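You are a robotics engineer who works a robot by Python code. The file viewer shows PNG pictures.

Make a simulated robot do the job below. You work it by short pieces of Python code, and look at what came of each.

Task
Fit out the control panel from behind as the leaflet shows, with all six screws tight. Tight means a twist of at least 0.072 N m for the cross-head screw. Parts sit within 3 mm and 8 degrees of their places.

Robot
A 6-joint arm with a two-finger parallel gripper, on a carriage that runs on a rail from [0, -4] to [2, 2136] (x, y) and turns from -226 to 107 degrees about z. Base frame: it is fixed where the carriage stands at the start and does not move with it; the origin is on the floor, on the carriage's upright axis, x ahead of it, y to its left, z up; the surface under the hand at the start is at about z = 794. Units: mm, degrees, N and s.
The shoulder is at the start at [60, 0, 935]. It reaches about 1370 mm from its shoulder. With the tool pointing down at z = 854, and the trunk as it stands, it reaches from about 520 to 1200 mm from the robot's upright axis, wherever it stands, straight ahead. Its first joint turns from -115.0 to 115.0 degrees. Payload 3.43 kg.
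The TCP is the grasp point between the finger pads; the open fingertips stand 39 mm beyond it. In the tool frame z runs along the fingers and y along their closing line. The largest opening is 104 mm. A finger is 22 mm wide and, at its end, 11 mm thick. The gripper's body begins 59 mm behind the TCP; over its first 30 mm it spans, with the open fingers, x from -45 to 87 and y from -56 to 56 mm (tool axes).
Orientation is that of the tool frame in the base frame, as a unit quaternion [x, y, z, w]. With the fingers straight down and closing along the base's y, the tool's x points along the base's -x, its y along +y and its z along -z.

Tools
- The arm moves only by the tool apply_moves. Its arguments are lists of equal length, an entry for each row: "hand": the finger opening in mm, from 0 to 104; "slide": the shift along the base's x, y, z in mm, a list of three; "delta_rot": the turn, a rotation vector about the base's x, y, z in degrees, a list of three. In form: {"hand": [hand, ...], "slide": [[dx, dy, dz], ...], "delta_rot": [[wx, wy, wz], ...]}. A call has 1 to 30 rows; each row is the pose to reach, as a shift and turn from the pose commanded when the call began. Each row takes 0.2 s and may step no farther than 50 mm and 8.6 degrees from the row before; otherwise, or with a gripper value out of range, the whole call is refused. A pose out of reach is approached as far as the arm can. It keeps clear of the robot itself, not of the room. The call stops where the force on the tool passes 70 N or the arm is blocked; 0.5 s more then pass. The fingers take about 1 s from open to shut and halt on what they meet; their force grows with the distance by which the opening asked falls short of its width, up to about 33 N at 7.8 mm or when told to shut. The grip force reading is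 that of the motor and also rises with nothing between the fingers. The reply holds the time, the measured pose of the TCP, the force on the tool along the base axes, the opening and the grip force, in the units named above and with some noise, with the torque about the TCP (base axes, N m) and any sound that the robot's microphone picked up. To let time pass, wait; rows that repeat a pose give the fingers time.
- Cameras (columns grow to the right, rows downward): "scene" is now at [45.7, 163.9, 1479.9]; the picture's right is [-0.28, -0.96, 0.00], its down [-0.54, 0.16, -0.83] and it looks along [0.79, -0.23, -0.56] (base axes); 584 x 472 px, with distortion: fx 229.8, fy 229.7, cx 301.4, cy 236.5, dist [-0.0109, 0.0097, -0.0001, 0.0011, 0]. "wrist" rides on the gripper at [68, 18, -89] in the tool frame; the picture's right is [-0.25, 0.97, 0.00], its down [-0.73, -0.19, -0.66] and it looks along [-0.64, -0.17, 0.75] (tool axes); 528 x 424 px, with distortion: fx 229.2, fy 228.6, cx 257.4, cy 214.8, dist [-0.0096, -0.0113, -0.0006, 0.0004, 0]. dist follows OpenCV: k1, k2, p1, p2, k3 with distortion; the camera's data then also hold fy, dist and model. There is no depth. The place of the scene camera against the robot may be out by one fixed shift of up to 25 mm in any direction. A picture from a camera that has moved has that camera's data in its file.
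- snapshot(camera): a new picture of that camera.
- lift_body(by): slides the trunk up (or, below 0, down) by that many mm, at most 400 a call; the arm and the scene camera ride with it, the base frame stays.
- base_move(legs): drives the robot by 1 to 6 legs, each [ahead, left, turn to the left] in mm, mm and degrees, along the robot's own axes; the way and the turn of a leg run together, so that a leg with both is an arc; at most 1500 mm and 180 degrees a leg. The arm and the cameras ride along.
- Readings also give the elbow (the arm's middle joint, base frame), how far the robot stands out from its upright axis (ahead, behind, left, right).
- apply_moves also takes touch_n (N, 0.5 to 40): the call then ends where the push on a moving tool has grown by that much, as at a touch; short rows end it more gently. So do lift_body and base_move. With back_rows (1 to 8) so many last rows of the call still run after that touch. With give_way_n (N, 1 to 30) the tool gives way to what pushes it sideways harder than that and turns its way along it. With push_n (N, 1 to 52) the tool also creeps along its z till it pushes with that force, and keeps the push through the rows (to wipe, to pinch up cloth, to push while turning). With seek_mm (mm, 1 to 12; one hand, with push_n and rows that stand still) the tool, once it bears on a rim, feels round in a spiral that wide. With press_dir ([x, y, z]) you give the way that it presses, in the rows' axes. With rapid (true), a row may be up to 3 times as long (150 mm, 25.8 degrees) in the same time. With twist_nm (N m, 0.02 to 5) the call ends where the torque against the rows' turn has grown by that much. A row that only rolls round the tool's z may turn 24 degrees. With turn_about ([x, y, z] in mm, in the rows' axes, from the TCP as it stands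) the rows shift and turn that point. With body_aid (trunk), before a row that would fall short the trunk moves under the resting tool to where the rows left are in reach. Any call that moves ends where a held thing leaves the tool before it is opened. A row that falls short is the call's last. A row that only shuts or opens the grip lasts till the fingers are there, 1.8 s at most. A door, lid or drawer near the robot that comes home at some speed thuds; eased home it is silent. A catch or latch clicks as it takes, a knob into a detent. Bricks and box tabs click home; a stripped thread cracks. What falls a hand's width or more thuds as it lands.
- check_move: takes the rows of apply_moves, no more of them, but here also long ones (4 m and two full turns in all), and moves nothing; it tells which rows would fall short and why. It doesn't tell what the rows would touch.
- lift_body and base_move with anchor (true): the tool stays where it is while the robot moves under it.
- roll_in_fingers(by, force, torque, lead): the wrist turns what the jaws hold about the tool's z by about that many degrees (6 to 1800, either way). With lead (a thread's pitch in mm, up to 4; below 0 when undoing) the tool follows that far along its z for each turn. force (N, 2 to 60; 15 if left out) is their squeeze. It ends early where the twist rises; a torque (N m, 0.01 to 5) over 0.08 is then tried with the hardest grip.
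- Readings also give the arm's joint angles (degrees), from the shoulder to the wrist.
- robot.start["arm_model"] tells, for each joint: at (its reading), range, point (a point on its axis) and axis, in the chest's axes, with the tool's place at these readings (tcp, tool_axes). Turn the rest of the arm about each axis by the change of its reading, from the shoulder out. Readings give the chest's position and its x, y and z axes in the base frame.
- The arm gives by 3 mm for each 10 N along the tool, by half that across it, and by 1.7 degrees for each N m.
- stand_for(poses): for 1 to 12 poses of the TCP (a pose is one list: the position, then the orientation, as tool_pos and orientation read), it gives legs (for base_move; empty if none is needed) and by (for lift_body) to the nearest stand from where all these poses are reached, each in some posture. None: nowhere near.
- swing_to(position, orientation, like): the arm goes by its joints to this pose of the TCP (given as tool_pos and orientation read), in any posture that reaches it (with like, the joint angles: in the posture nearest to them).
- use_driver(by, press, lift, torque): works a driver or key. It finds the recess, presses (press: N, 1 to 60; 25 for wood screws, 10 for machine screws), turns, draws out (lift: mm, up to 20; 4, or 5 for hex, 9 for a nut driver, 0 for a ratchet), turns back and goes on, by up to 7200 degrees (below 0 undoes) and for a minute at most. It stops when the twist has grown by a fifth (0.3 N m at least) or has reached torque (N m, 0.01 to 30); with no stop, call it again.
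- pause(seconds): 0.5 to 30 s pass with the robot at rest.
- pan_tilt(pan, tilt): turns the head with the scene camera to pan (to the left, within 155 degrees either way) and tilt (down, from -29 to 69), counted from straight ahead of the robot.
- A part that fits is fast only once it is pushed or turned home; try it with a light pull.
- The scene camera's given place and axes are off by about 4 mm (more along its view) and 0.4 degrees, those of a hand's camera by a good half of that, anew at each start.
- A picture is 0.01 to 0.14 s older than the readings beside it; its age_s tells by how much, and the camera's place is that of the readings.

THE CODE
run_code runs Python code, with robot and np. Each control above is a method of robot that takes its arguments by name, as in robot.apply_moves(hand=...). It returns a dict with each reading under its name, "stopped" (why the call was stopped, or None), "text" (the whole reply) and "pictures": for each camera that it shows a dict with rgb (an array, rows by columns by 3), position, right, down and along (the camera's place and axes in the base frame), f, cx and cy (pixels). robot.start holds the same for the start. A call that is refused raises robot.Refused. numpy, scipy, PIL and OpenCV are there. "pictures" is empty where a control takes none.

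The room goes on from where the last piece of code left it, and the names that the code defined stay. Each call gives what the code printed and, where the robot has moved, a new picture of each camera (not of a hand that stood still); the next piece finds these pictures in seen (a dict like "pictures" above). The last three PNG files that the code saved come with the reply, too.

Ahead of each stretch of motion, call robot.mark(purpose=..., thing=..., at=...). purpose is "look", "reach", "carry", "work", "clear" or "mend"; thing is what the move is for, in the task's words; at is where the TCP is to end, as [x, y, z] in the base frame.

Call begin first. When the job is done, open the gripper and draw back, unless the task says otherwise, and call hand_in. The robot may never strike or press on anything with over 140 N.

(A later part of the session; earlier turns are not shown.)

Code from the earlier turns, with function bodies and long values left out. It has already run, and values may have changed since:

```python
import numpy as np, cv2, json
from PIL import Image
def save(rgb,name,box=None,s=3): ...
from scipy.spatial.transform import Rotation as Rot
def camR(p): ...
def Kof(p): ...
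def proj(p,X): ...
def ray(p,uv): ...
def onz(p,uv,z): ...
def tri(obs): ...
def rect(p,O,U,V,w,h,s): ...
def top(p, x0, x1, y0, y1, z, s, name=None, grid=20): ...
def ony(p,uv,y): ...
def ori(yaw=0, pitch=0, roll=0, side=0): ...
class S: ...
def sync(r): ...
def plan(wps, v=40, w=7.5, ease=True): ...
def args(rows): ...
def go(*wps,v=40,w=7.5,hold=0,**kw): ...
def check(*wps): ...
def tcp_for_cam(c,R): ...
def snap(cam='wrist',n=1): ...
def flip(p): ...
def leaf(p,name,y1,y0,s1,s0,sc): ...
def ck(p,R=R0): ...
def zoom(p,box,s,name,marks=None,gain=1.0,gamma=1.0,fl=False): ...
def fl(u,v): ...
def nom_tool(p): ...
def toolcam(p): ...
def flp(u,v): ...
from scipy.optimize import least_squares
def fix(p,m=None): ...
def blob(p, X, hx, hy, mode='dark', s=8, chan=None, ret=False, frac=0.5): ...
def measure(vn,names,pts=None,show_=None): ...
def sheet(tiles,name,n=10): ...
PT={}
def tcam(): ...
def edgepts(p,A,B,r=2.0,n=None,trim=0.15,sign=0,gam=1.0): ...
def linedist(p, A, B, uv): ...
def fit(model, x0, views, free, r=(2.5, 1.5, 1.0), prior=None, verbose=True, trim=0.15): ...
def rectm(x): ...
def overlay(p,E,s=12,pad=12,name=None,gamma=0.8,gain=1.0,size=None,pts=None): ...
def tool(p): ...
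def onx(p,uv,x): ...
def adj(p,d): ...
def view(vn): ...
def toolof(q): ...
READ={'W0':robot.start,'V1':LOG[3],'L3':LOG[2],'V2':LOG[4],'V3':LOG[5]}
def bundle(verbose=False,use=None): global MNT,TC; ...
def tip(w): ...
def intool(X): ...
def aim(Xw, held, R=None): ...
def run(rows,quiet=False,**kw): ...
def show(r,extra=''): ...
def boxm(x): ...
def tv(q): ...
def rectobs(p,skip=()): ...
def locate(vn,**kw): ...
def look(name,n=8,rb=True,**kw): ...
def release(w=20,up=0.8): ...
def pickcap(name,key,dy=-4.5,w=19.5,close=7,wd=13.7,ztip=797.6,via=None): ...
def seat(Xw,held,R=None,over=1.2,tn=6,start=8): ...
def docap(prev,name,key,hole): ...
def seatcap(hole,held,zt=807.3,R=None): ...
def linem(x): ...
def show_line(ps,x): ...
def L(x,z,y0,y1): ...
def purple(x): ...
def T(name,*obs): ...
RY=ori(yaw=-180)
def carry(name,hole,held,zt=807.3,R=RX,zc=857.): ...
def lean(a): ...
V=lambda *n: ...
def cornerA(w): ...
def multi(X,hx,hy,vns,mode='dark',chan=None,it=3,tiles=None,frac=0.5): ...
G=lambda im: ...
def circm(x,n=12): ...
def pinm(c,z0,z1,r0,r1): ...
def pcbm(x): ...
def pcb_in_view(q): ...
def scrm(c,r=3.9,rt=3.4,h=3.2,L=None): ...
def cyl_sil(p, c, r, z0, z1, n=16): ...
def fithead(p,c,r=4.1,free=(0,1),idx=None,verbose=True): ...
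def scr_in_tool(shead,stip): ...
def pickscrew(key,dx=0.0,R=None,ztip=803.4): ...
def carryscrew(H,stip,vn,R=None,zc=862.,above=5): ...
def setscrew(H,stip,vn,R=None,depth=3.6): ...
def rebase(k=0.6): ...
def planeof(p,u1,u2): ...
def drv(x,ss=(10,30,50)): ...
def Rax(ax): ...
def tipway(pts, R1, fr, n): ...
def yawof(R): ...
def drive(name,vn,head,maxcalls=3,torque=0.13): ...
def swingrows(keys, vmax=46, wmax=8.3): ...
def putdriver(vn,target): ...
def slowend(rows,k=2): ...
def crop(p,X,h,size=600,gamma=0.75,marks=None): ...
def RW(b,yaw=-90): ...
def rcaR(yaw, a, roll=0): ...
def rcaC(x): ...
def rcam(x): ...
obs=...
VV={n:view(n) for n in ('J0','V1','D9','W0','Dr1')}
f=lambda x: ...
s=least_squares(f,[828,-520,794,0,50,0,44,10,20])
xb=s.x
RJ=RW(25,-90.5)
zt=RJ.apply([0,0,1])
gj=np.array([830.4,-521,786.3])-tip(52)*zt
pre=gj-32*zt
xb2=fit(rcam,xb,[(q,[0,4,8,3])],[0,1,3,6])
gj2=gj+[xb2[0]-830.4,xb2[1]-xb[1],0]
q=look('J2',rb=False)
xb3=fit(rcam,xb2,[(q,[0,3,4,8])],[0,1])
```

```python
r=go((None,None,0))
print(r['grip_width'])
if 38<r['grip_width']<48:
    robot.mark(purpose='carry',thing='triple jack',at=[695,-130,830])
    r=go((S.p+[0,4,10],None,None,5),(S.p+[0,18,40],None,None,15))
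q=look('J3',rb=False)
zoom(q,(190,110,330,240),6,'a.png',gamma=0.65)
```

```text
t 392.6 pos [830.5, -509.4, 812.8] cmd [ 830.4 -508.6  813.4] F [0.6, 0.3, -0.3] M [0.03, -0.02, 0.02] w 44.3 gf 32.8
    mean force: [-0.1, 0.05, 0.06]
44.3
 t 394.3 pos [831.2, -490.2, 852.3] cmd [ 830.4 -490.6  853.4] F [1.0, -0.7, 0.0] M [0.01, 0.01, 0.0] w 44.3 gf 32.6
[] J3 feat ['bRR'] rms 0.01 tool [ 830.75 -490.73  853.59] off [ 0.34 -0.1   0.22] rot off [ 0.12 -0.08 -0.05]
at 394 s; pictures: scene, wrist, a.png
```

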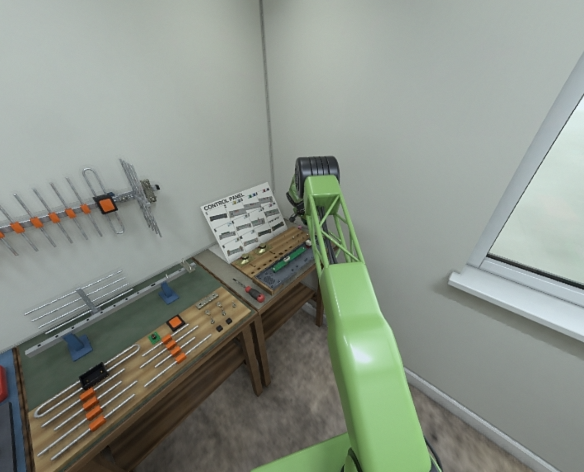

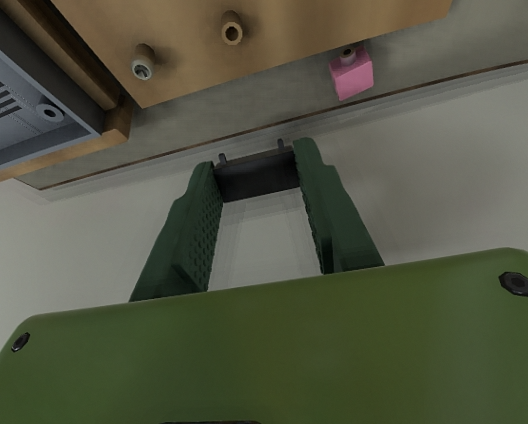

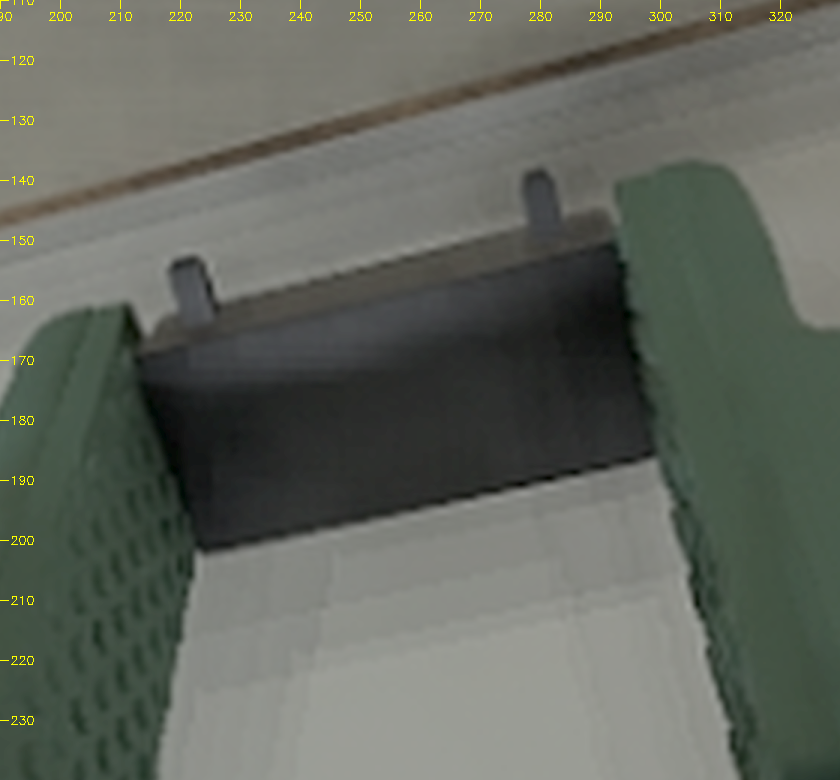

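```python
qt=tv(q)
# block in the tool frame, as gripped
Rb_t=Rot.from_quat(READ['J2']['orientation']).inv()*rcaR(0,52.3)
bc=np.array([-2.5,0,25.0])
R1=lean(-30); C1=np.array([681,-130,797.05+12.4])
e=aim(C1,bc,R1); print(e)
wps=[([812,-440,880],RW(26,-100),None),([725,-200,882],Rot.from_euler('z',8,degrees=True)*lean(-29),None),(e+[0,3*0,26],R1,None,30),(e+[0,0,7],R1,None,10)]
check(*wps)
robot.mark(purpose='carry',thing='triple jack',at=[float(x) for x in e])
r=go(*wps,v=45)
q=look('J4')
print(S.t+S.Rm.apply(bc))
zoom(q,(190,110,330,240),6,'a.png',gamma=0.65)
```

```text
[ 695.29592716 -129.95810148  829.64566321]
every row is in reach
 t 398.1 pos [694.4, -128.1, 836.5] cmd [ 695.3 -130.   836.6] F [0.0, -0.5, 0.1] M [0.01, -0.02, -0.01] w 44.3 gf 32.4
[] J4 feat ['bLF', 'bLN', 'j1', 'j2', 'j3', 'j4'] rms 0.07 tool [ 695.52 -129.78  837.01] off [0.22 0.18 0.36] rot off [-0.22 -0.   -0.06]
[ 680.85192142 -129.84464676  816.60542062]
at 398 s; pictures: scene, wrist, a.png
```

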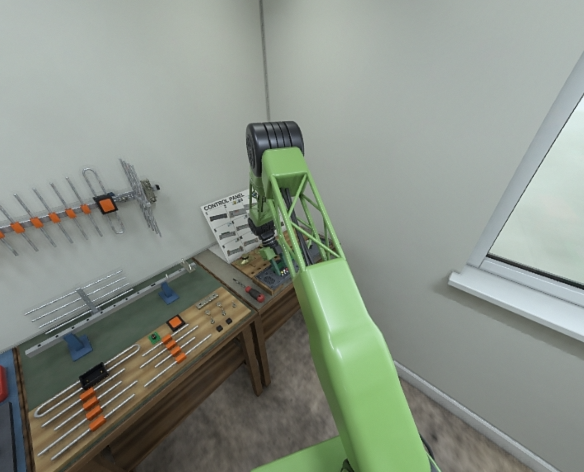

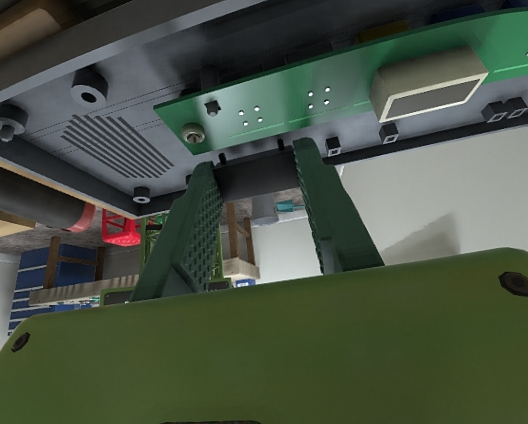

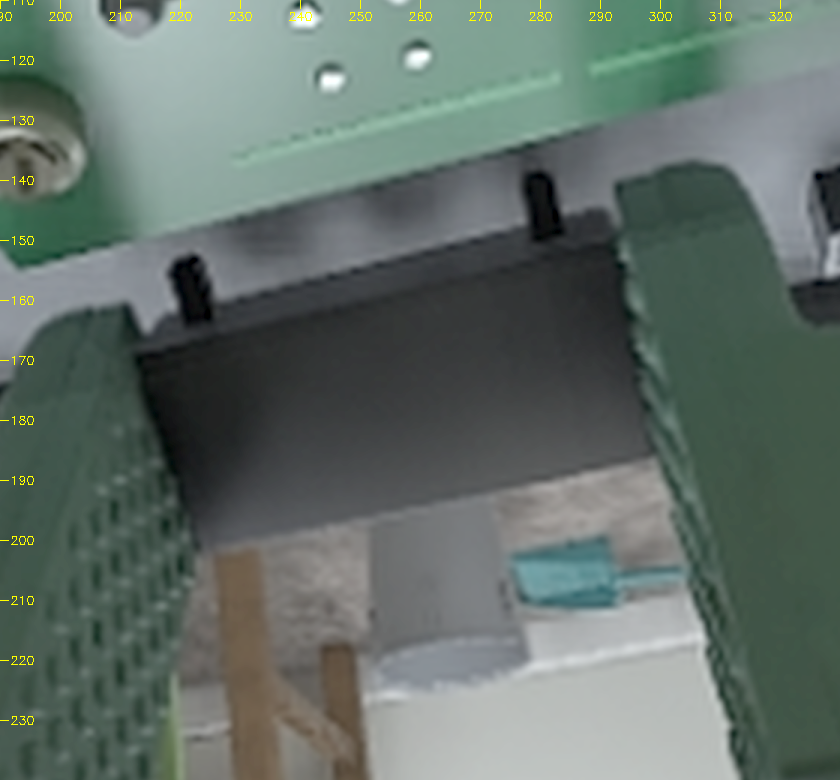

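```python
e=aim(C1,bc,R1)
r=go((e+[0,0,2],R1,None,2.5),(e+[0,0,-2.5],R1,None,1.2),touch_n=2)
q=look('J5',rb=False)
print(S.t+S.Rm.apply(bc), S.t+S.Rm.apply([11,0,28.5]))
zoom(q,(190,110,330,240),6,'a.png',gamma=0.65)
```

```text
t 399.7 pos [694.6, -128.8, 829.8] cmd [ 695.7 -130.   829.8] F [-0.3, 0.5, -0.3] M [0.0, 0.02, -0.01] w 44.3 gf 32.8
    stopped in row 6: the force on the tool changed by as much as was asked; the commanded pose now lies on the row's line, as far along as the tool got
[] J5 feat ['bLF', 'bLN', 'j1', 'j2', 'j3'] rms 0.06 tool [ 695.35 -130.13  830.47] off [-0.31 -0.13  0.64] rot off [-0.18  0.07 -0.03]
[ 680.66026823 -130.18739852  810.08694531] [ 690.58935565 -130.22252172  800.29347864]
at 400 s; pictures: scene, wrist, a.png
```

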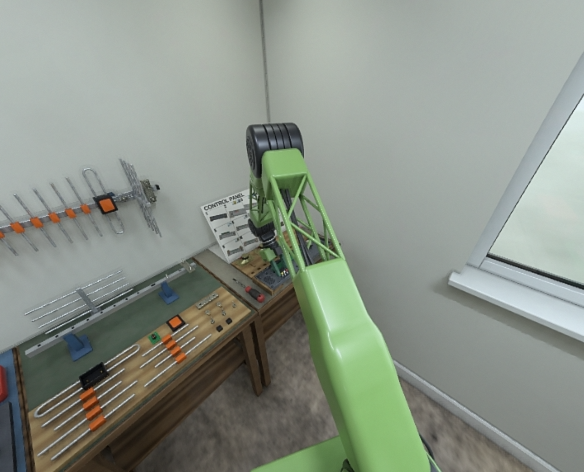

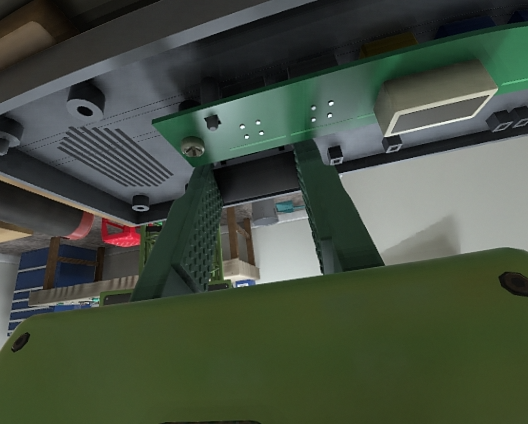

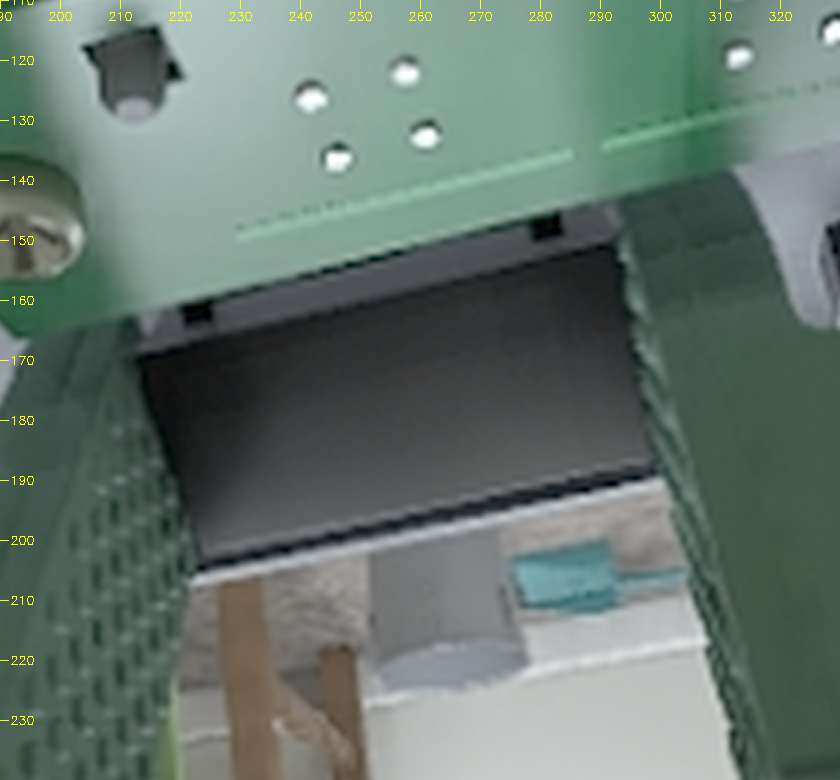

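```python
Cb=S.t+S.Rm.apply(bc); rebase(0.6)
def about(C,held,angs,h): return [(np.array(C)-lean(a).apply(held),lean(a),h) for a in angs]
robot.mark(purpose='reach',thing='triple jack',at=[float(x) for x in Cb-lean(45).apply([0,0,26])])
rows=[(S.p+[0,0,0.3],S.R,53)]+about(Cb+[0,0,0.8],[-1.5,0,27],[-23,-15,-7,1,9,17],53)
r=run(rows)
q=look('J6')
zoom(q,(190,110,330,240),6,'a.png',gamma=0.65)
```

```text
t 402.5 pos [674.5, -130.2, 836.4] cmd [ 674.2 -130.2  837.1] F [0.0, 0.4, -1.2] M [-0.01, 0.0, -0.01] w 52.7 gf 0.1
[] J6 feat ['bLF', 'bLN', 'j2', 'j3'] rms 0.04 tool [ 674.28 -130.78  836.38] off [ 0.08 -0.59 -0.77] rot off [ 0.09 -0.14  0.17]
at 403 s; pictures: scene, wrist, a.png
```

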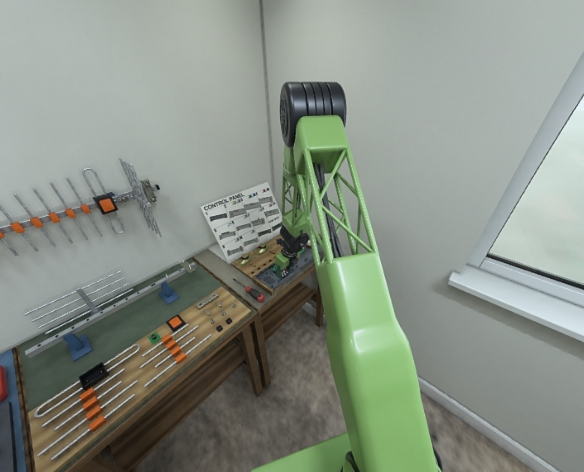

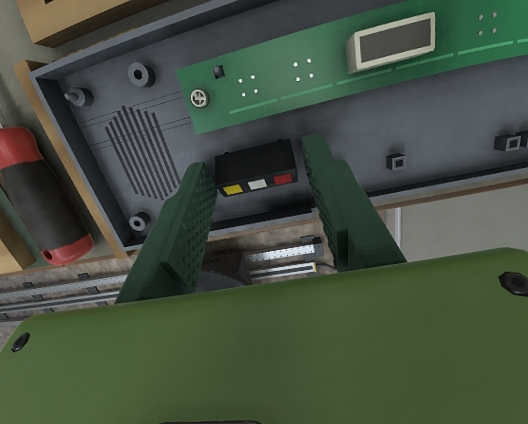

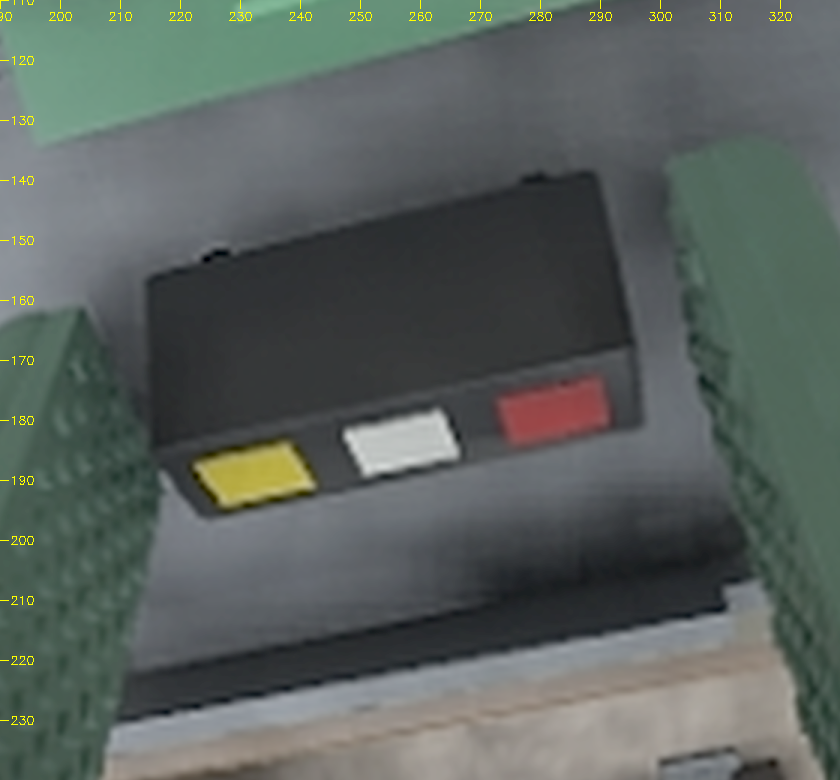

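```python
obs=[((1,1,-1),(289.3,138.5)),((-1,1,-1),(214.3,156)),((1,1,1),(296,167.3)),((-1,1,1),(215,184.8)),((1,-1,1),(297.3,181)),((-1,-1,1),(224,196.5))]
def full(y): return [y[0],y[1],y[2],y[3],y[4],0,44,y[5],y[6]]
f=lambda y:np.concatenate([proj(q,rcaC(full(y))[k])[0]-u for k,u in obs])
s=least_squares(f,[681,-130,809.5,-90,45,13,20]); print(s.x.round(2),s.fun.round(1))
x6=fit(rcam,full(s.x),[(q,[0,1,2,4,8,6])],[0,1,2,3,4,7,8],trim=0.08)
overlay(q,rcam(x6),size=800,pad=15,name='a.png',gamma=0.55)
for a in (38,42,46,50):
    z=np.array(x6); z[4]=a; fit(rcam,z,[(q,[0,1,2,4,8,6])],[0,1,2,3,7,8],trim=0.08)
```

```text
[ 681.62 -130.1   807.1   -90.22   41.85   13.63   19.64] [ 0.3 -0.3  0.   0.2 -0.4  0.   0.   0.   0.1  0.2 -0.1 -0.2]
fit [682.5, -130.27, 808.18, -90.01, 42.54, 0.0, 44.0, 11.95, 19.99] rms 0.2 n 207
fit [682.75, -130.25, 808.72, -90.32, 38.0, 0.0, 44.0, 10.68, 21.32] rms 0.28 n 238
fit [682.56, -130.27, 808.35, -89.87, 42.0, 0.0, 44.0, 11.64, 20.19] rms 0.25 n 209
fit [682.19, -130.28, 807.39, -90.18, 46.0, 0.0, 44.0, 13.49, 19.06] rms 0.19 n 236
fit [682.58, -130.27, 809.06, -90.41, 50.0, 0.0, 44.0, 10.49, 20.58] rms 0.31 n 228
at 403 s; pictures: a.png
```

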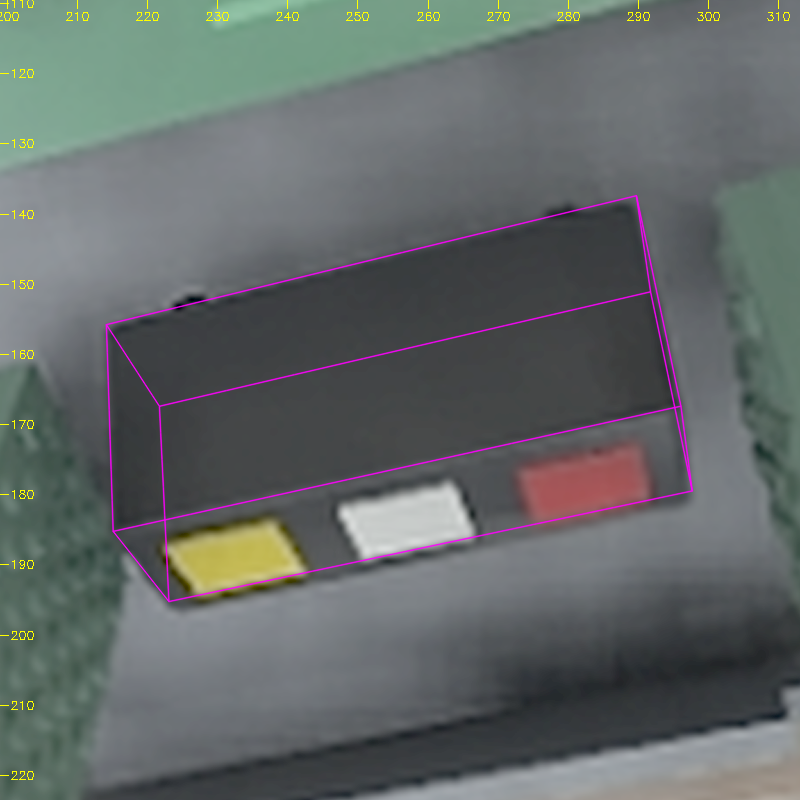

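```python
Cb=np.array([681.3,-130.2,809.6])
r=run(about(Cb,[0,0,26.5],[24,31,38,44],53))
q=look('J7',rb=False)
zoom(q,(190,110,330,240),6,'a.png',gamma=0.6)
```

```text
t 404.2 pos [663.8, -129.9, 829.4] cmd [ 662.9 -130.2  828.7] F [0.1, -0.1, 0.4] M [-0.02, -0.02, -0.01] w 52.7 gf 0.0
[] J7 feat ['bLF', 'bLN', 'e2', 'j2', 'e1'] rms 0.04 tool [ 662.9  -130.52  829.63] off [ 0.01 -0.32  0.97] rot off [0.1  0.07 0.08]
at 404 s; pictures: scene, wrist, a.png
```

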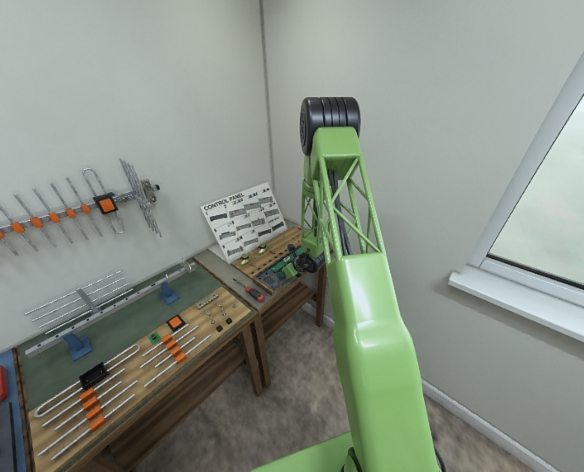

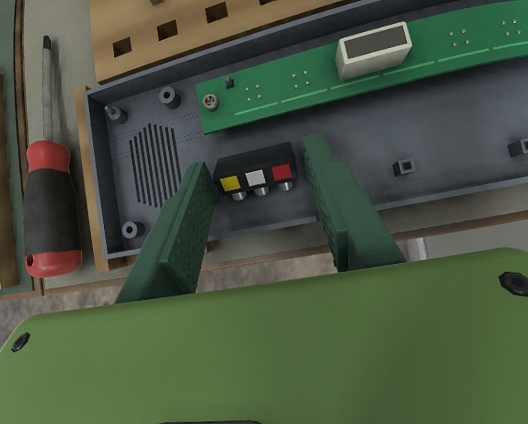

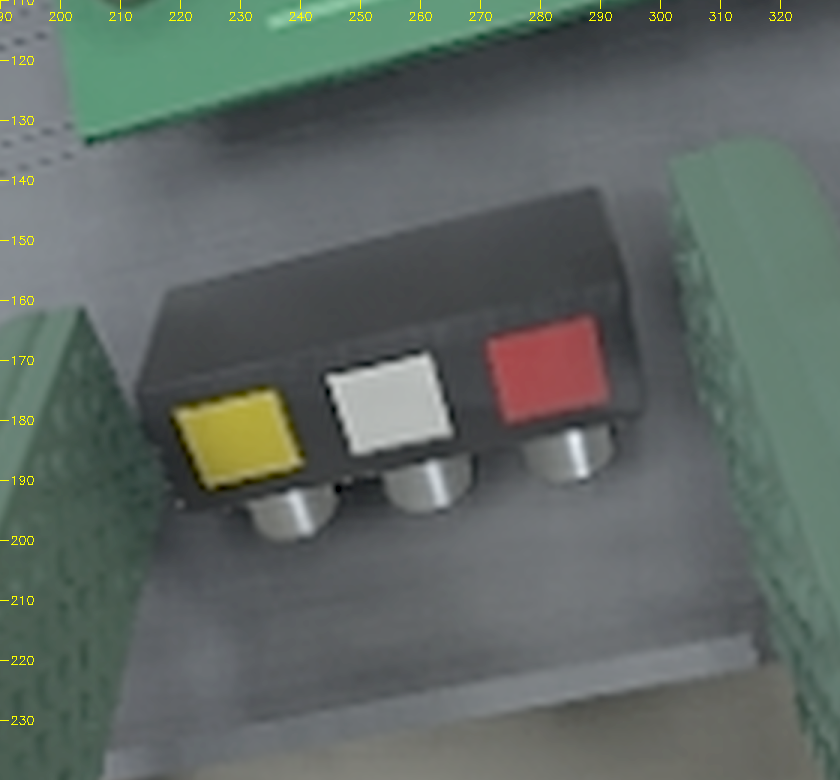

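```python
def rcam2(x):
    E=rcam(x); R=rcaR(*x[3:6]); H=x[8]; sx,sy,p,oy,dz=x[9:14]
    for k in (-1,0,1):
        C=[np.array(x[:3])+R.apply([k*p+a*sx/2,oy+b*sy/2,H/2+dz]) for a,b in ((1,1),(1,-1),(-1,-1),(-1,1))]
        E+=[(C[i],C[(i+1)%4]) for i in range(4)]
    return E
q6,q7=V('J6','J7')
obs=[(q6,(1,1,-1),(289.3,138.5)),(q6,(-1,1,-1),(214.3,156)),(q6,(1,1,1),(296,167.3)),(q6,(-1,1,1),(215,184.8)),(q6,(1,-1,1),(297.3,181)),(q6,(-1,-1,1),(224,196.5)),
 (q7,(1,1,-1),(289.7,141)),(q7,(-1,1,-1),(217.8,158.2)),(q7,(1,1,1),(294.5,155.5)),(q7,(-1,1,1),(212.5,174.5)),(q7,(1,-1,1),(297.5,179.3))]
f=lambda y:np.concatenate([proj(p,rcaC(full(y))[k])[0]-u for p,k,u in obs])
s=least_squares(f,[681,-130,809.5,-90,45,13,20]); print(s.x.round(2),s.fun.round(1))
x0=full(s.x)+[9,9,13,0,0.2]
LAB=list(range(12,24))
x7=fit(rcam2,x0,[(q6,[0,1,2,4,8,6]+LAB),(q7,[1,4,8,6]+LAB)],[0,1,2,3,4,7,8,9,10,11,12],trim=0.12,r=(1.5,1,1))
sheet([overlay(p,rcam2(x7),size=600,pad=10,gamma=0.55) for p in (q6,q7)],'a.png',n=2)
print(intool(x7[:3]))
```

```text
[ 682.07 -130.26  808.68  -90.19   42.06   13.79   19.32] [ 0.6 -0.8 -0.7  0.  -0.  -0.5 -0.7 -0.2  0.5 -0.1 -0.5 -0.2  1.   0.2
 -0.5  0.6  0.   0.6 -0.7  0.5  0.9  0.2]
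fit [682.93, -130.27, 810.13, -90.08, 41.64, 0.0, 44.0, 11.52, 19.95, 9.1, 8.04, 16.44, -1.39, 0.2] rms 0.26 n 491
[ 0.88945941 -0.18637528 27.93802892]
at 404 s; pictures: a.png
```

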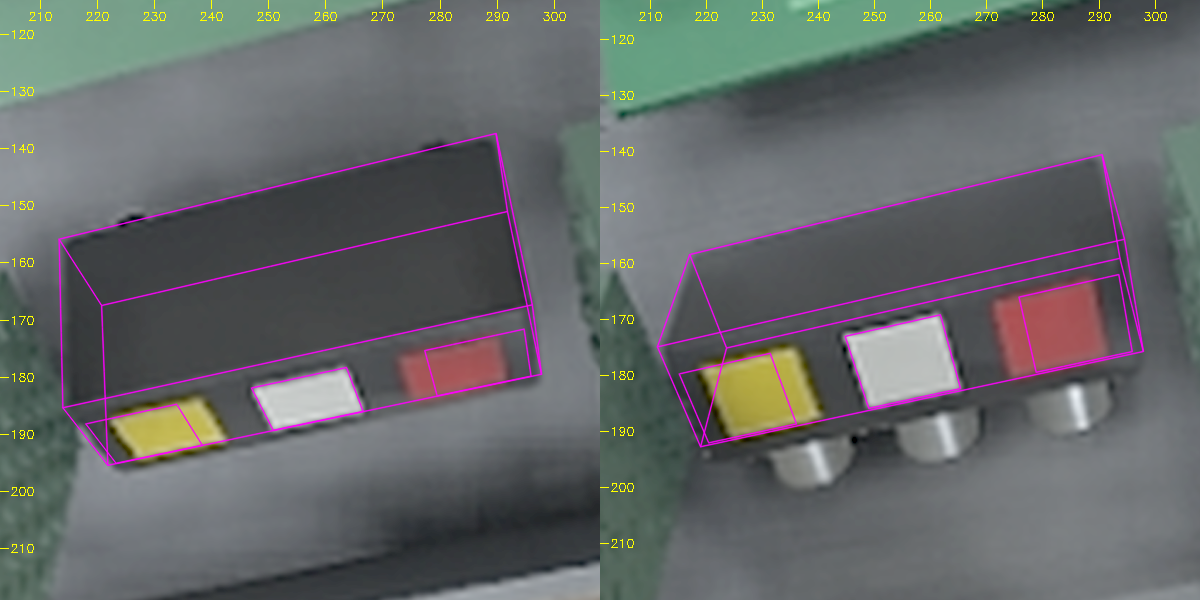

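```python
x0=[682.1,-130.26,809.3,-90.1,42,0,44,14,20,9,8.6,14,0,0.2]
x7=fit(rcam2,x0,[(q6,[0,1,4,8]+LAB),(q7,[1,4,8]+LAB)],[0,1,2,3,4,8,9,10,11],trim=0.12,r=(1.3,1,1))
sheet([overlay(p,rcam2(x7),size=600,pad=10,gamma=0.55) for p in (q6,q7)],'a.png',n=2)
print(intool(x7[:3]))
R=rcaR(*x7[3:6])
# peg tips seen in J6
for u in ([226,152.2],[279.3,139]): 
    d=ray(q6,[u])[0]; o=R.inv().apply(q6['position']-x7[:3]); d=R.inv().apply(d)
    print([ (o+d*(yy-o[1])/d[1]).round(1) for yy in (0,1.7,3)])
print([ (np.array(x7[:3])+R.apply([0,-1.7,-10-l]))[2].round(2) for l in (5,6,7)])
```

```text
fit [681.97, -130.27, 809.16, -90.09, 41.74, 0.0, 44.0, 14.0, 20.07, 9.11, 8.03, 14.06, 0.0, 0.2] rms 0.27 n 481
[-0.46997636 -0.18764683 27.9682119 ]
[array([-16.7,   0. , -16.7]), array([-16.1,   1.7, -15.2]), array([-15.7,   3. , -14. ])]
[array([ 16.2,   0. , -16.9]), array([ 16.3,   1.7, -15.4]), array([ 16.3,   3. , -14.2])]
[np.float64(796.84), np.float64(796.09), np.float64(795.35)]
at 404 s; pictures: a.png
```

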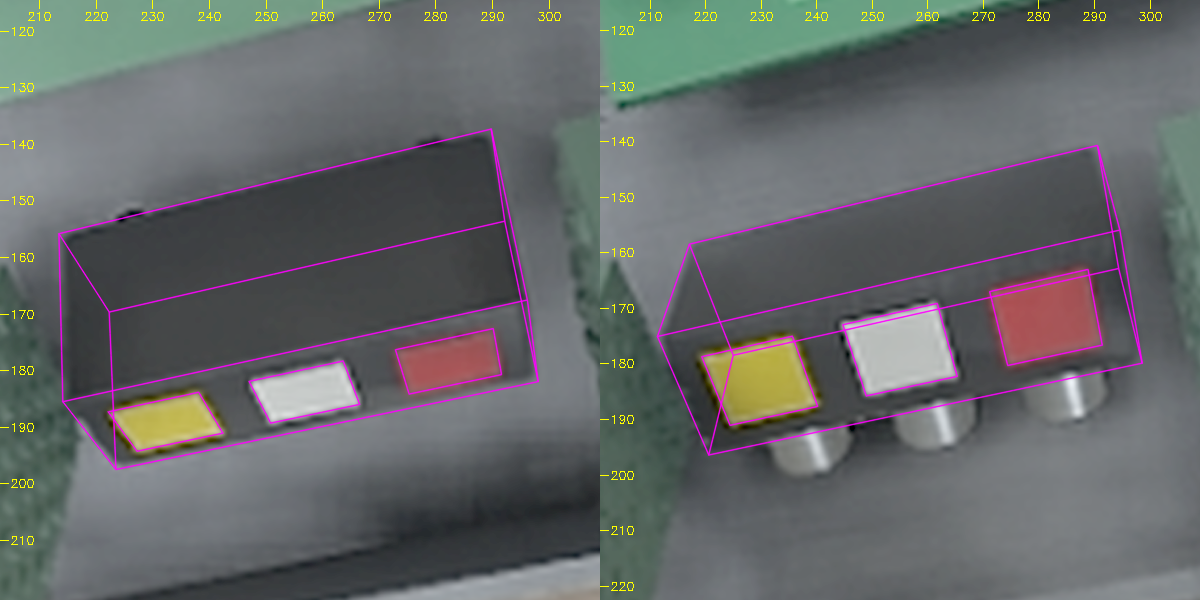

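```python
rebase(1.0)
R2=lean(41.8); e=np.array(x7[:3])-R2.apply([-1.5,0,25.2])
r=go((e,R2,53,2),quiet=True)
r=go((None,None,0))
q=look('J8',rb=False)
x8=fit(rcam2,x7,[(q,[1]+LAB)],[0,1,2,3,4],trim=0.12,r=(1.5,1,1))
print(intool(x8[:3]), (S.Rm.inv()*rcaR(*x8[3:6])).as_matrix().round(3))
overlay(q,rcam2(x8),size=700,pad=10,gamma=0.55,name='a.png')
```

```text
t 406.0 pos [665.6, -129.7, 827.9] cmd [ 666.3 -130.3  828.9] F [0.0, -0.2, 0.5] M [-0.01, 0.04, 0.0] w 44.2 gf 32.3
    mean force: [0.01, 0.06, -0.39]
[] J8 feat ['bLF', 'bLN', 'e2', 'j2', 'e1'] rms 0.05 tool [ 665.83 -130.28  828.84] off [-0.47 -0.01 -0.11] rot off [0.03 0.03 0.11]
fit [681.93, -130.29, 809.46, -89.8, 42.05, 0.0, 44.0, 14.0, 20.07, 9.11, 8.03, 14.06, 0.0, 0.2] rms 0.08 n 191
[-0.895422    0.04325963 25.17775072] [[ 0.001  1.    -0.005]
 [ 1.    -0.001  0.001]
 [ 0.001 -0.005 -1.   ]]
at 406 s; pictures: scene, wrist, a.png
```

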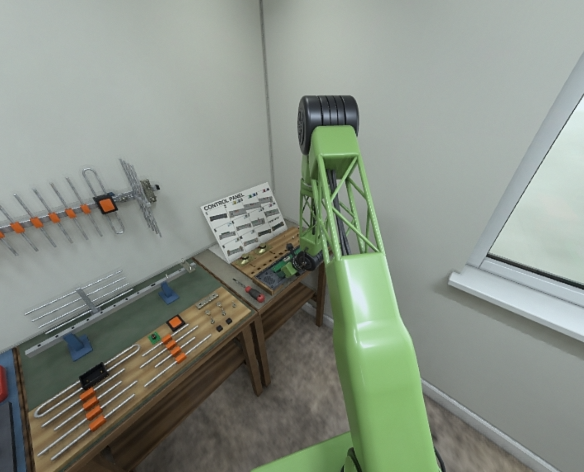

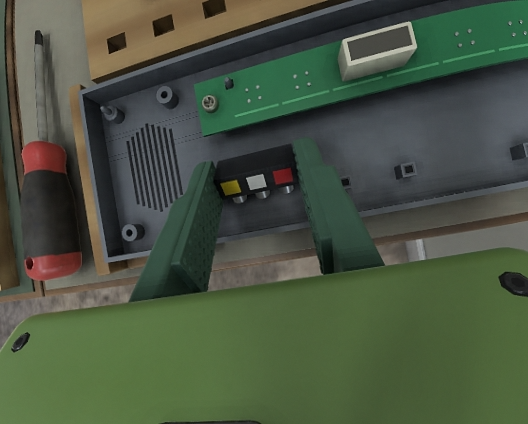

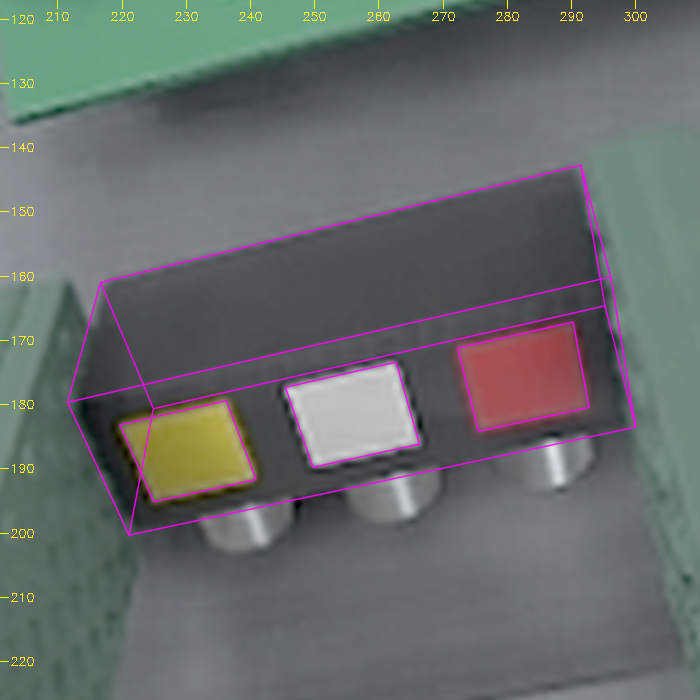

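```python
bc=np.array([-0.9,0.04,25.18]); bb=bc+[0,0,10.03]
JB=(PT['j1']+PT['j2'])/2; print(JB)
e=aim(JB,bb,RY)
robot.mark(purpose='carry',thing='triple jack',at=[float(x) for x in e])
C0=S.t+S.Rm.apply(bc)
wps=[(C0+[0,0,9]-R2.apply(bc),R2,None,5),(np.array([678,-150,829])-lean(26).apply(bc),lean(26),None),(np.array([668,-187,831])-lean(2).apply(bc),lean(2),None),(e+[0,0,10],RY,None,5)]
r=go(*wps)
q=look('J9')
print('bottom',S.t+S.Rm.apply(bb),JB,S.Rm.as_matrix().round(3))
zoom(q,(190,110,330,240),6,'a.png',gamma=0.6,marks=proj(q,[PT['j1'],PT['j2']]))
```

```text
[ 666.86488004 -192.04422664  805.3082218 ]
 t 409.3 pos [668.7, -191.9, 850.0] cmd [ 668.3 -192.   850.6] F [0.0, 0.0, -0.2] M [0.0, -0.02, -0.04] w 44.2 gf 32.4
[] J9 feat ['bLF', 'bLN', 'j3', 'j4'] rms 0.06 tool [ 668.71 -191.97  850.68] off [0.46 0.04 0.05] rot off [-0.19 -0.03  0.17]
bottom [ 667.83220667 -192.12845596  815.46497669] [ 666.86488004 -192.04422664  805.3082218 ] [[ 1.     0.003  0.   ]
 [ 0.003 -1.    -0.003]
 [ 0.     0.003 -1.   ]]
at 409 s; pictures: scene, wrist, a.png
```

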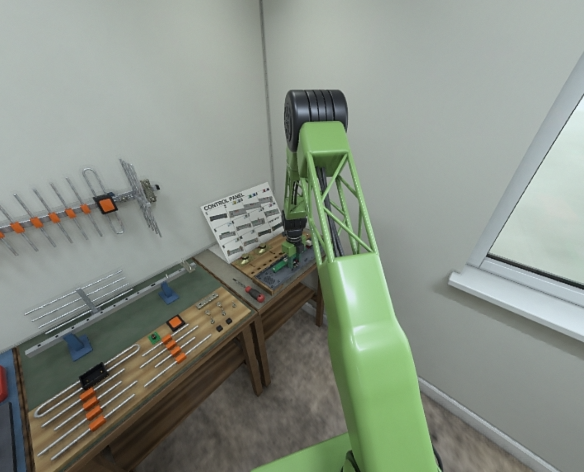

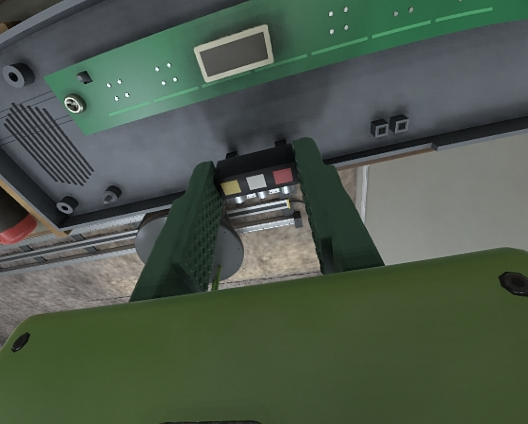

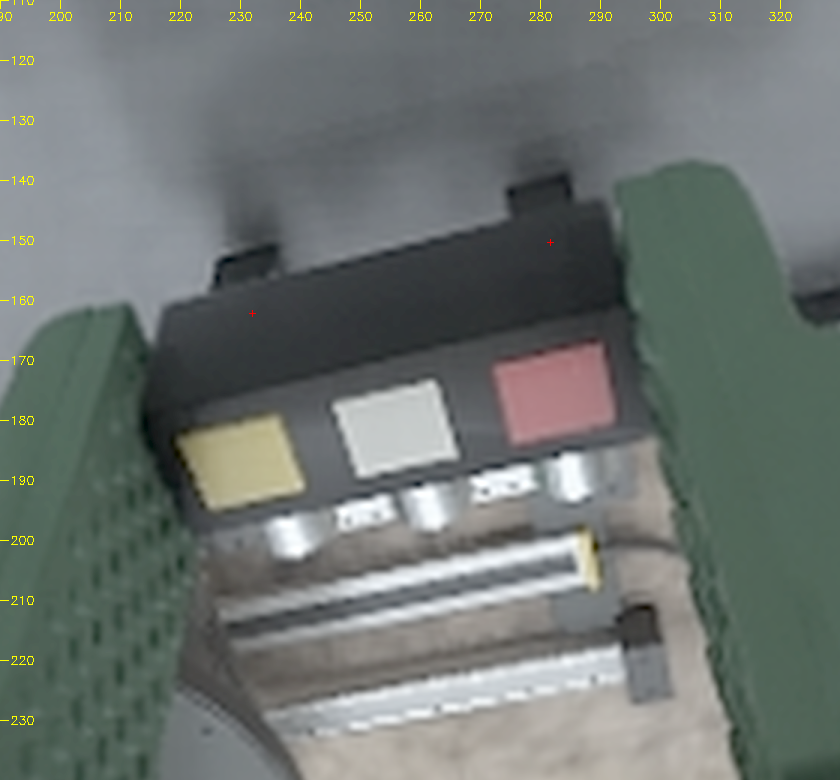

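```python
rebase(0.5)
e=aim(JB,bb,RY)
r=go((e+[0,0,7],RY,None,2),(e+[0,0,-1],RY,None,1.6),touch_n=6,hold=1)
q=look('J10',rb=False)
print('bottom',S.t+S.Rm.apply(bb),JB)
zoom(q,(190,110,330,240),6,'a.png',gamma=0.6,marks=proj(q,[PT['j1'],PT['j2']]))
```

```text
t 410.5 pos [667.2, -190.2, 846.9] cmd [ 667.8 -192.   846.9] F [-0.2, 0.0, -0.4] M [0.0, -0.04, -0.01] w 44.2 gf 32.4
    stopped in row 3: the force on the tool changed by as much as was asked; the commanded pose now lies on the row's line, as far along as the tool got
[] J10 feat ['bLN', 'j3', 'j4'] rms 0.02 tool [ 667.16 -191.24  847.82] off [-0.6   0.77  0.95] rot off [-0.2 -0.   0.2]
bottom [ 666.26257799 -191.40037829  812.61401914] [ 666.86488004 -192.04422664  805.3082218 ]
at 410 s; pictures: scene, wrist, a.png
```

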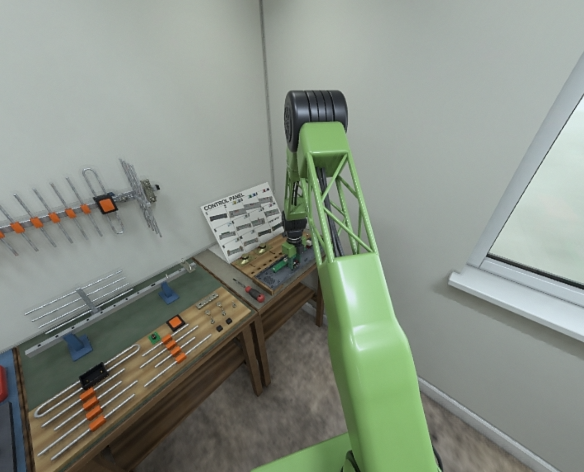

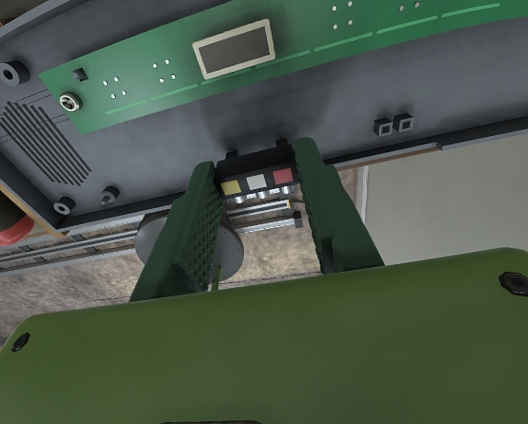

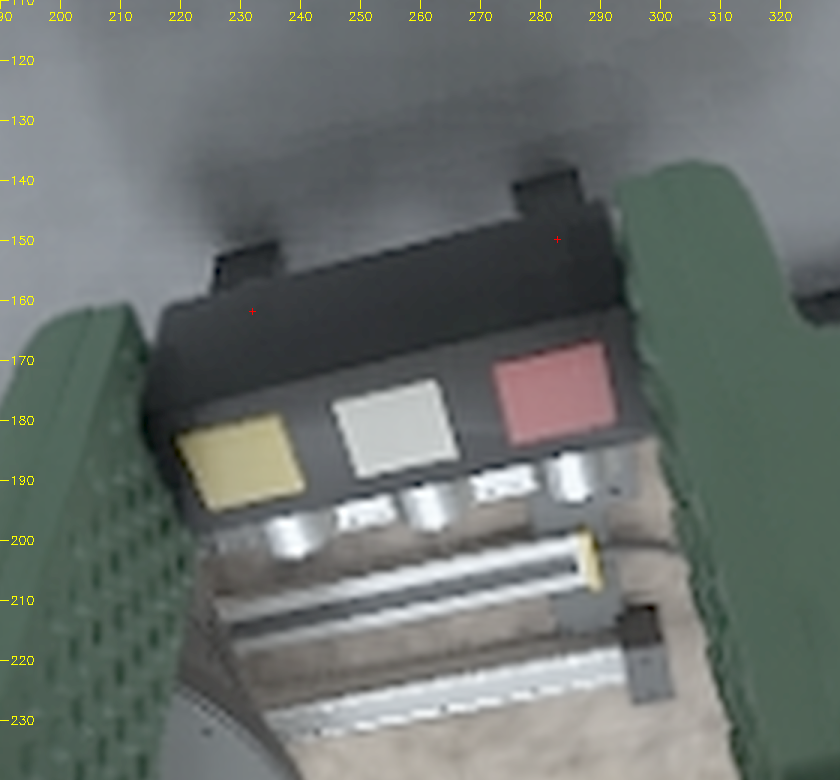

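```python
for vn,pe in (('J3',[((221,152.8),(223.3,163.5)),((279.8,138.3),(281,149.5))]),):
    p=view(vn); t=np.array(READ[vn]['tool_pos'])
    c0=np.array([830.75,-490.73,853.59])+RJ.apply([-2.5,0,25])
    xx=fit(rcam,[*c0,0,52,0,44,14,20.05],[(p,[0,1,3,4,8])],[0,1,2,3,4],trim=0.2,r=(1.5,1,1))
    R=rcaR(*xx[3:6]); o=R.inv().apply(p['position']-xx[:3])
    for tipu,baseu in pe:
        d=R.inv().apply(ray(p,[baseu])[0]); print('base',(o+d*(-10-o[2])/d[2]).round(1))
        d=R.inv().apply(ray(p,[tipu])[0]); print('tip',[(o+d*(z-o[2])/d[2]).round(1) for z in (-16,-17)])
    overlay(p,rcam(xx),size=900,pad=14,gamma=0.55,name='a.png')
# tray holes of this block
q=view('S0'); print(onz(q,[[344.5,67.5],[345.3,125.7],[346,183],[346,195]],794.2))
```

```text
fit [830.62, -504.21, 831.34, -0.06, 51.34, 0.0, 44.0, 14.0, 20.05] rms 0.29 n 183
base [-16.8  -1.1 -10. ]
tip [array([-16.1,  -0.9, -16. ]), array([-14.4,   5.3, -17. ])]
base [ 16.   -0.2 -10. ]
tip [array([ 16.6,   1.2, -16. ]), array([ 16.7,   7.3, -17. ])]
[[ 898.19891103 -276.14015816  794.2       ]
 [ 898.16444144 -308.15144068  794.2       ]
 [ 898.24613773 -351.72429494  794.2       ]
 [ 898.1736941  -363.05190504  794.2       ]]
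at 410 s; pictures: a.png
```

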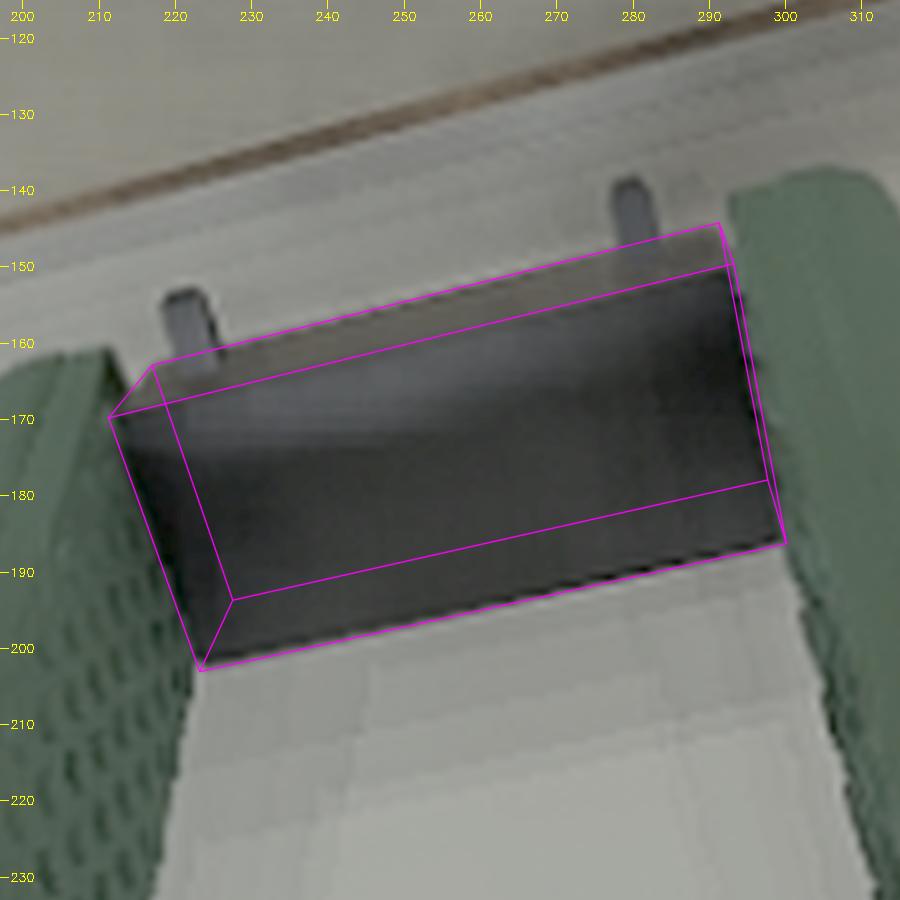

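```python
rebase(0.8)
e=aim(JB,bb,RY); print(e-S.p)
r=go((e+[0,0,7.2],RY,None,3),(e+[0,0,-1],RY,None,1.5),touch_n=7,hold=1)
q=look('J11',rb=False)
print('bottom',S.t+S.Rm.apply(bb),JB)
zoom(q,(190,110,330,240),6,'a.png',gamma=0.6,marks=proj(q,[PT['j1'],PT['j2']]))
```

```text
[ 0.48397892 -0.61375982 -7.11640746]
 t 412.2 pos [666.6, -189.8, 845.5] cmd [ 667.8 -192.   845.5] F [-0.9, 0.3, -1.9] M [-0.01, 0.05, 0.08] w 44.2 gf 32.5
    stopped in row 6: the force on the tool changed by as much as was asked; the commanded pose now lies on the row's line, as far along as the tool got
[] J11 feat ['bLN', 'j3', 'j4'] rms 0.01 tool [ 666.95 -192.01  844.59] off [-0.81 -0.01 -0.94] rot off [ 0.08 -0.25 -0.09]
bottom [ 666.20912727 -192.00227905  809.37480027] [ 666.86488004 -192.04422664  805.3082218 ]
at 412 s; pictures: scene, wrist, a.png
```

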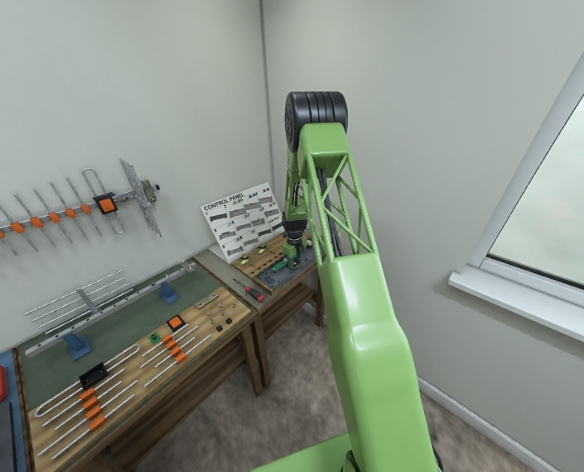

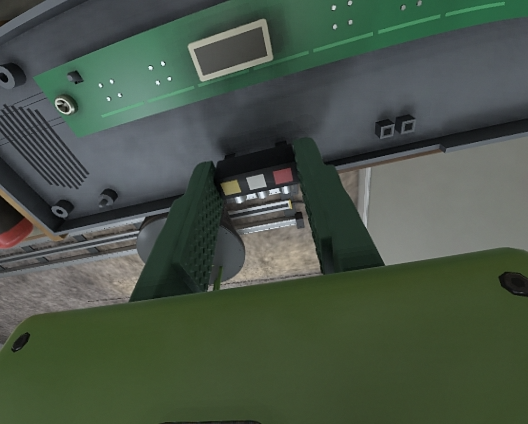

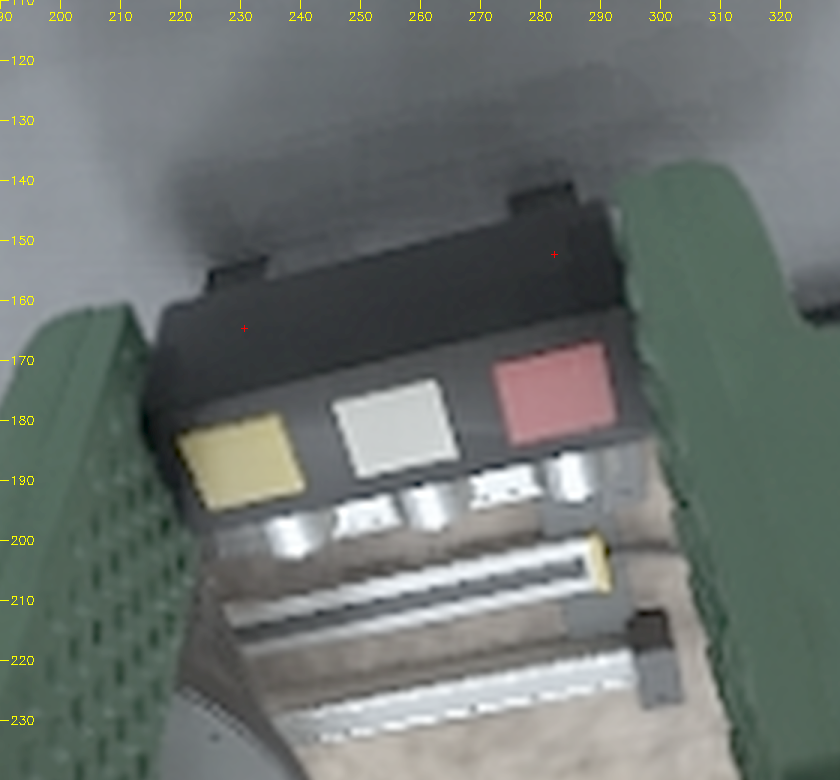

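```python
def presshome(name,vn,held,target,F=28,pd=None):
    robot.mark(purpose='work',thing=name,at=[float(x) for x in aim(target,held)])
    kw={} if pd is None else dict(press_dir=pd)
    r=go((None,None,None),hold=5,push_n=F,**kw)
    q=look(vn,rb=False); print('bottom',(S.t+S.Rm.apply(held)).round(2),np.round(target,2)); return q,r
def pulltest(vn,held,dz):
    z0=S.t.copy()
    r=go((S.p+[0,0,dz],None,None,4.5),hold=2)
    q=look(vn,rb=False); print('bottom',(S.t+S.Rm.apply(held)).round(2),'moved',(S.t-z0).round(2)); return q,r
q,r=presshome('triple jack','J12',bb,JB)
zoom(q,(190,110,330,240),6,'a.png',gamma=0.6)
if 'snap' in r['text']: q,r=pulltest('J13',bb,13.6)
```

```text
t 413.6 pos [665.7, -191.1, 839.0] cmd [ 666.5 -191.1  839.9] F [-3.5, 3.0, 26.7] M [0.0, 0.19, 0.07] w 44.2 gf 32.7
    mean force: [-3.54, 1.35, 17.99] | heard: snap
[] J12 feat ['bLN', 'j3', 'j4'] rms 0.03 tool [ 667.18 -191.77  840.06] off [ 0.67 -0.68  0.12] rot off [ 0.06 -0.03 -0.14]
bottom [ 666.3  -191.77  804.85] [ 666.86 -192.04  805.31]
 t 414.9 pos [665.7, -191.3, 839.3] cmd [ 666.5 -191.1  853.5] F [-2.0, 1.4, -7.8] M [0.08, 0.04, 0.1] w 44.2 gf 32.3
    mean force: [-1.87, 2.27, -5.83]
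[] J13 feat ['bLN', 'j3', 'j4'] rms 0.02 tool [ 667.18 -191.85  840.41] off [  0.67  -0.76 -13.14] rot off [ 0.25 -0.04 -0.12]
bottom [ 666.31 -191.74  805.2 ] moved [ 0.   -0.08  0.35]
at 415 s; pictures: scene, wrist, a.png
```

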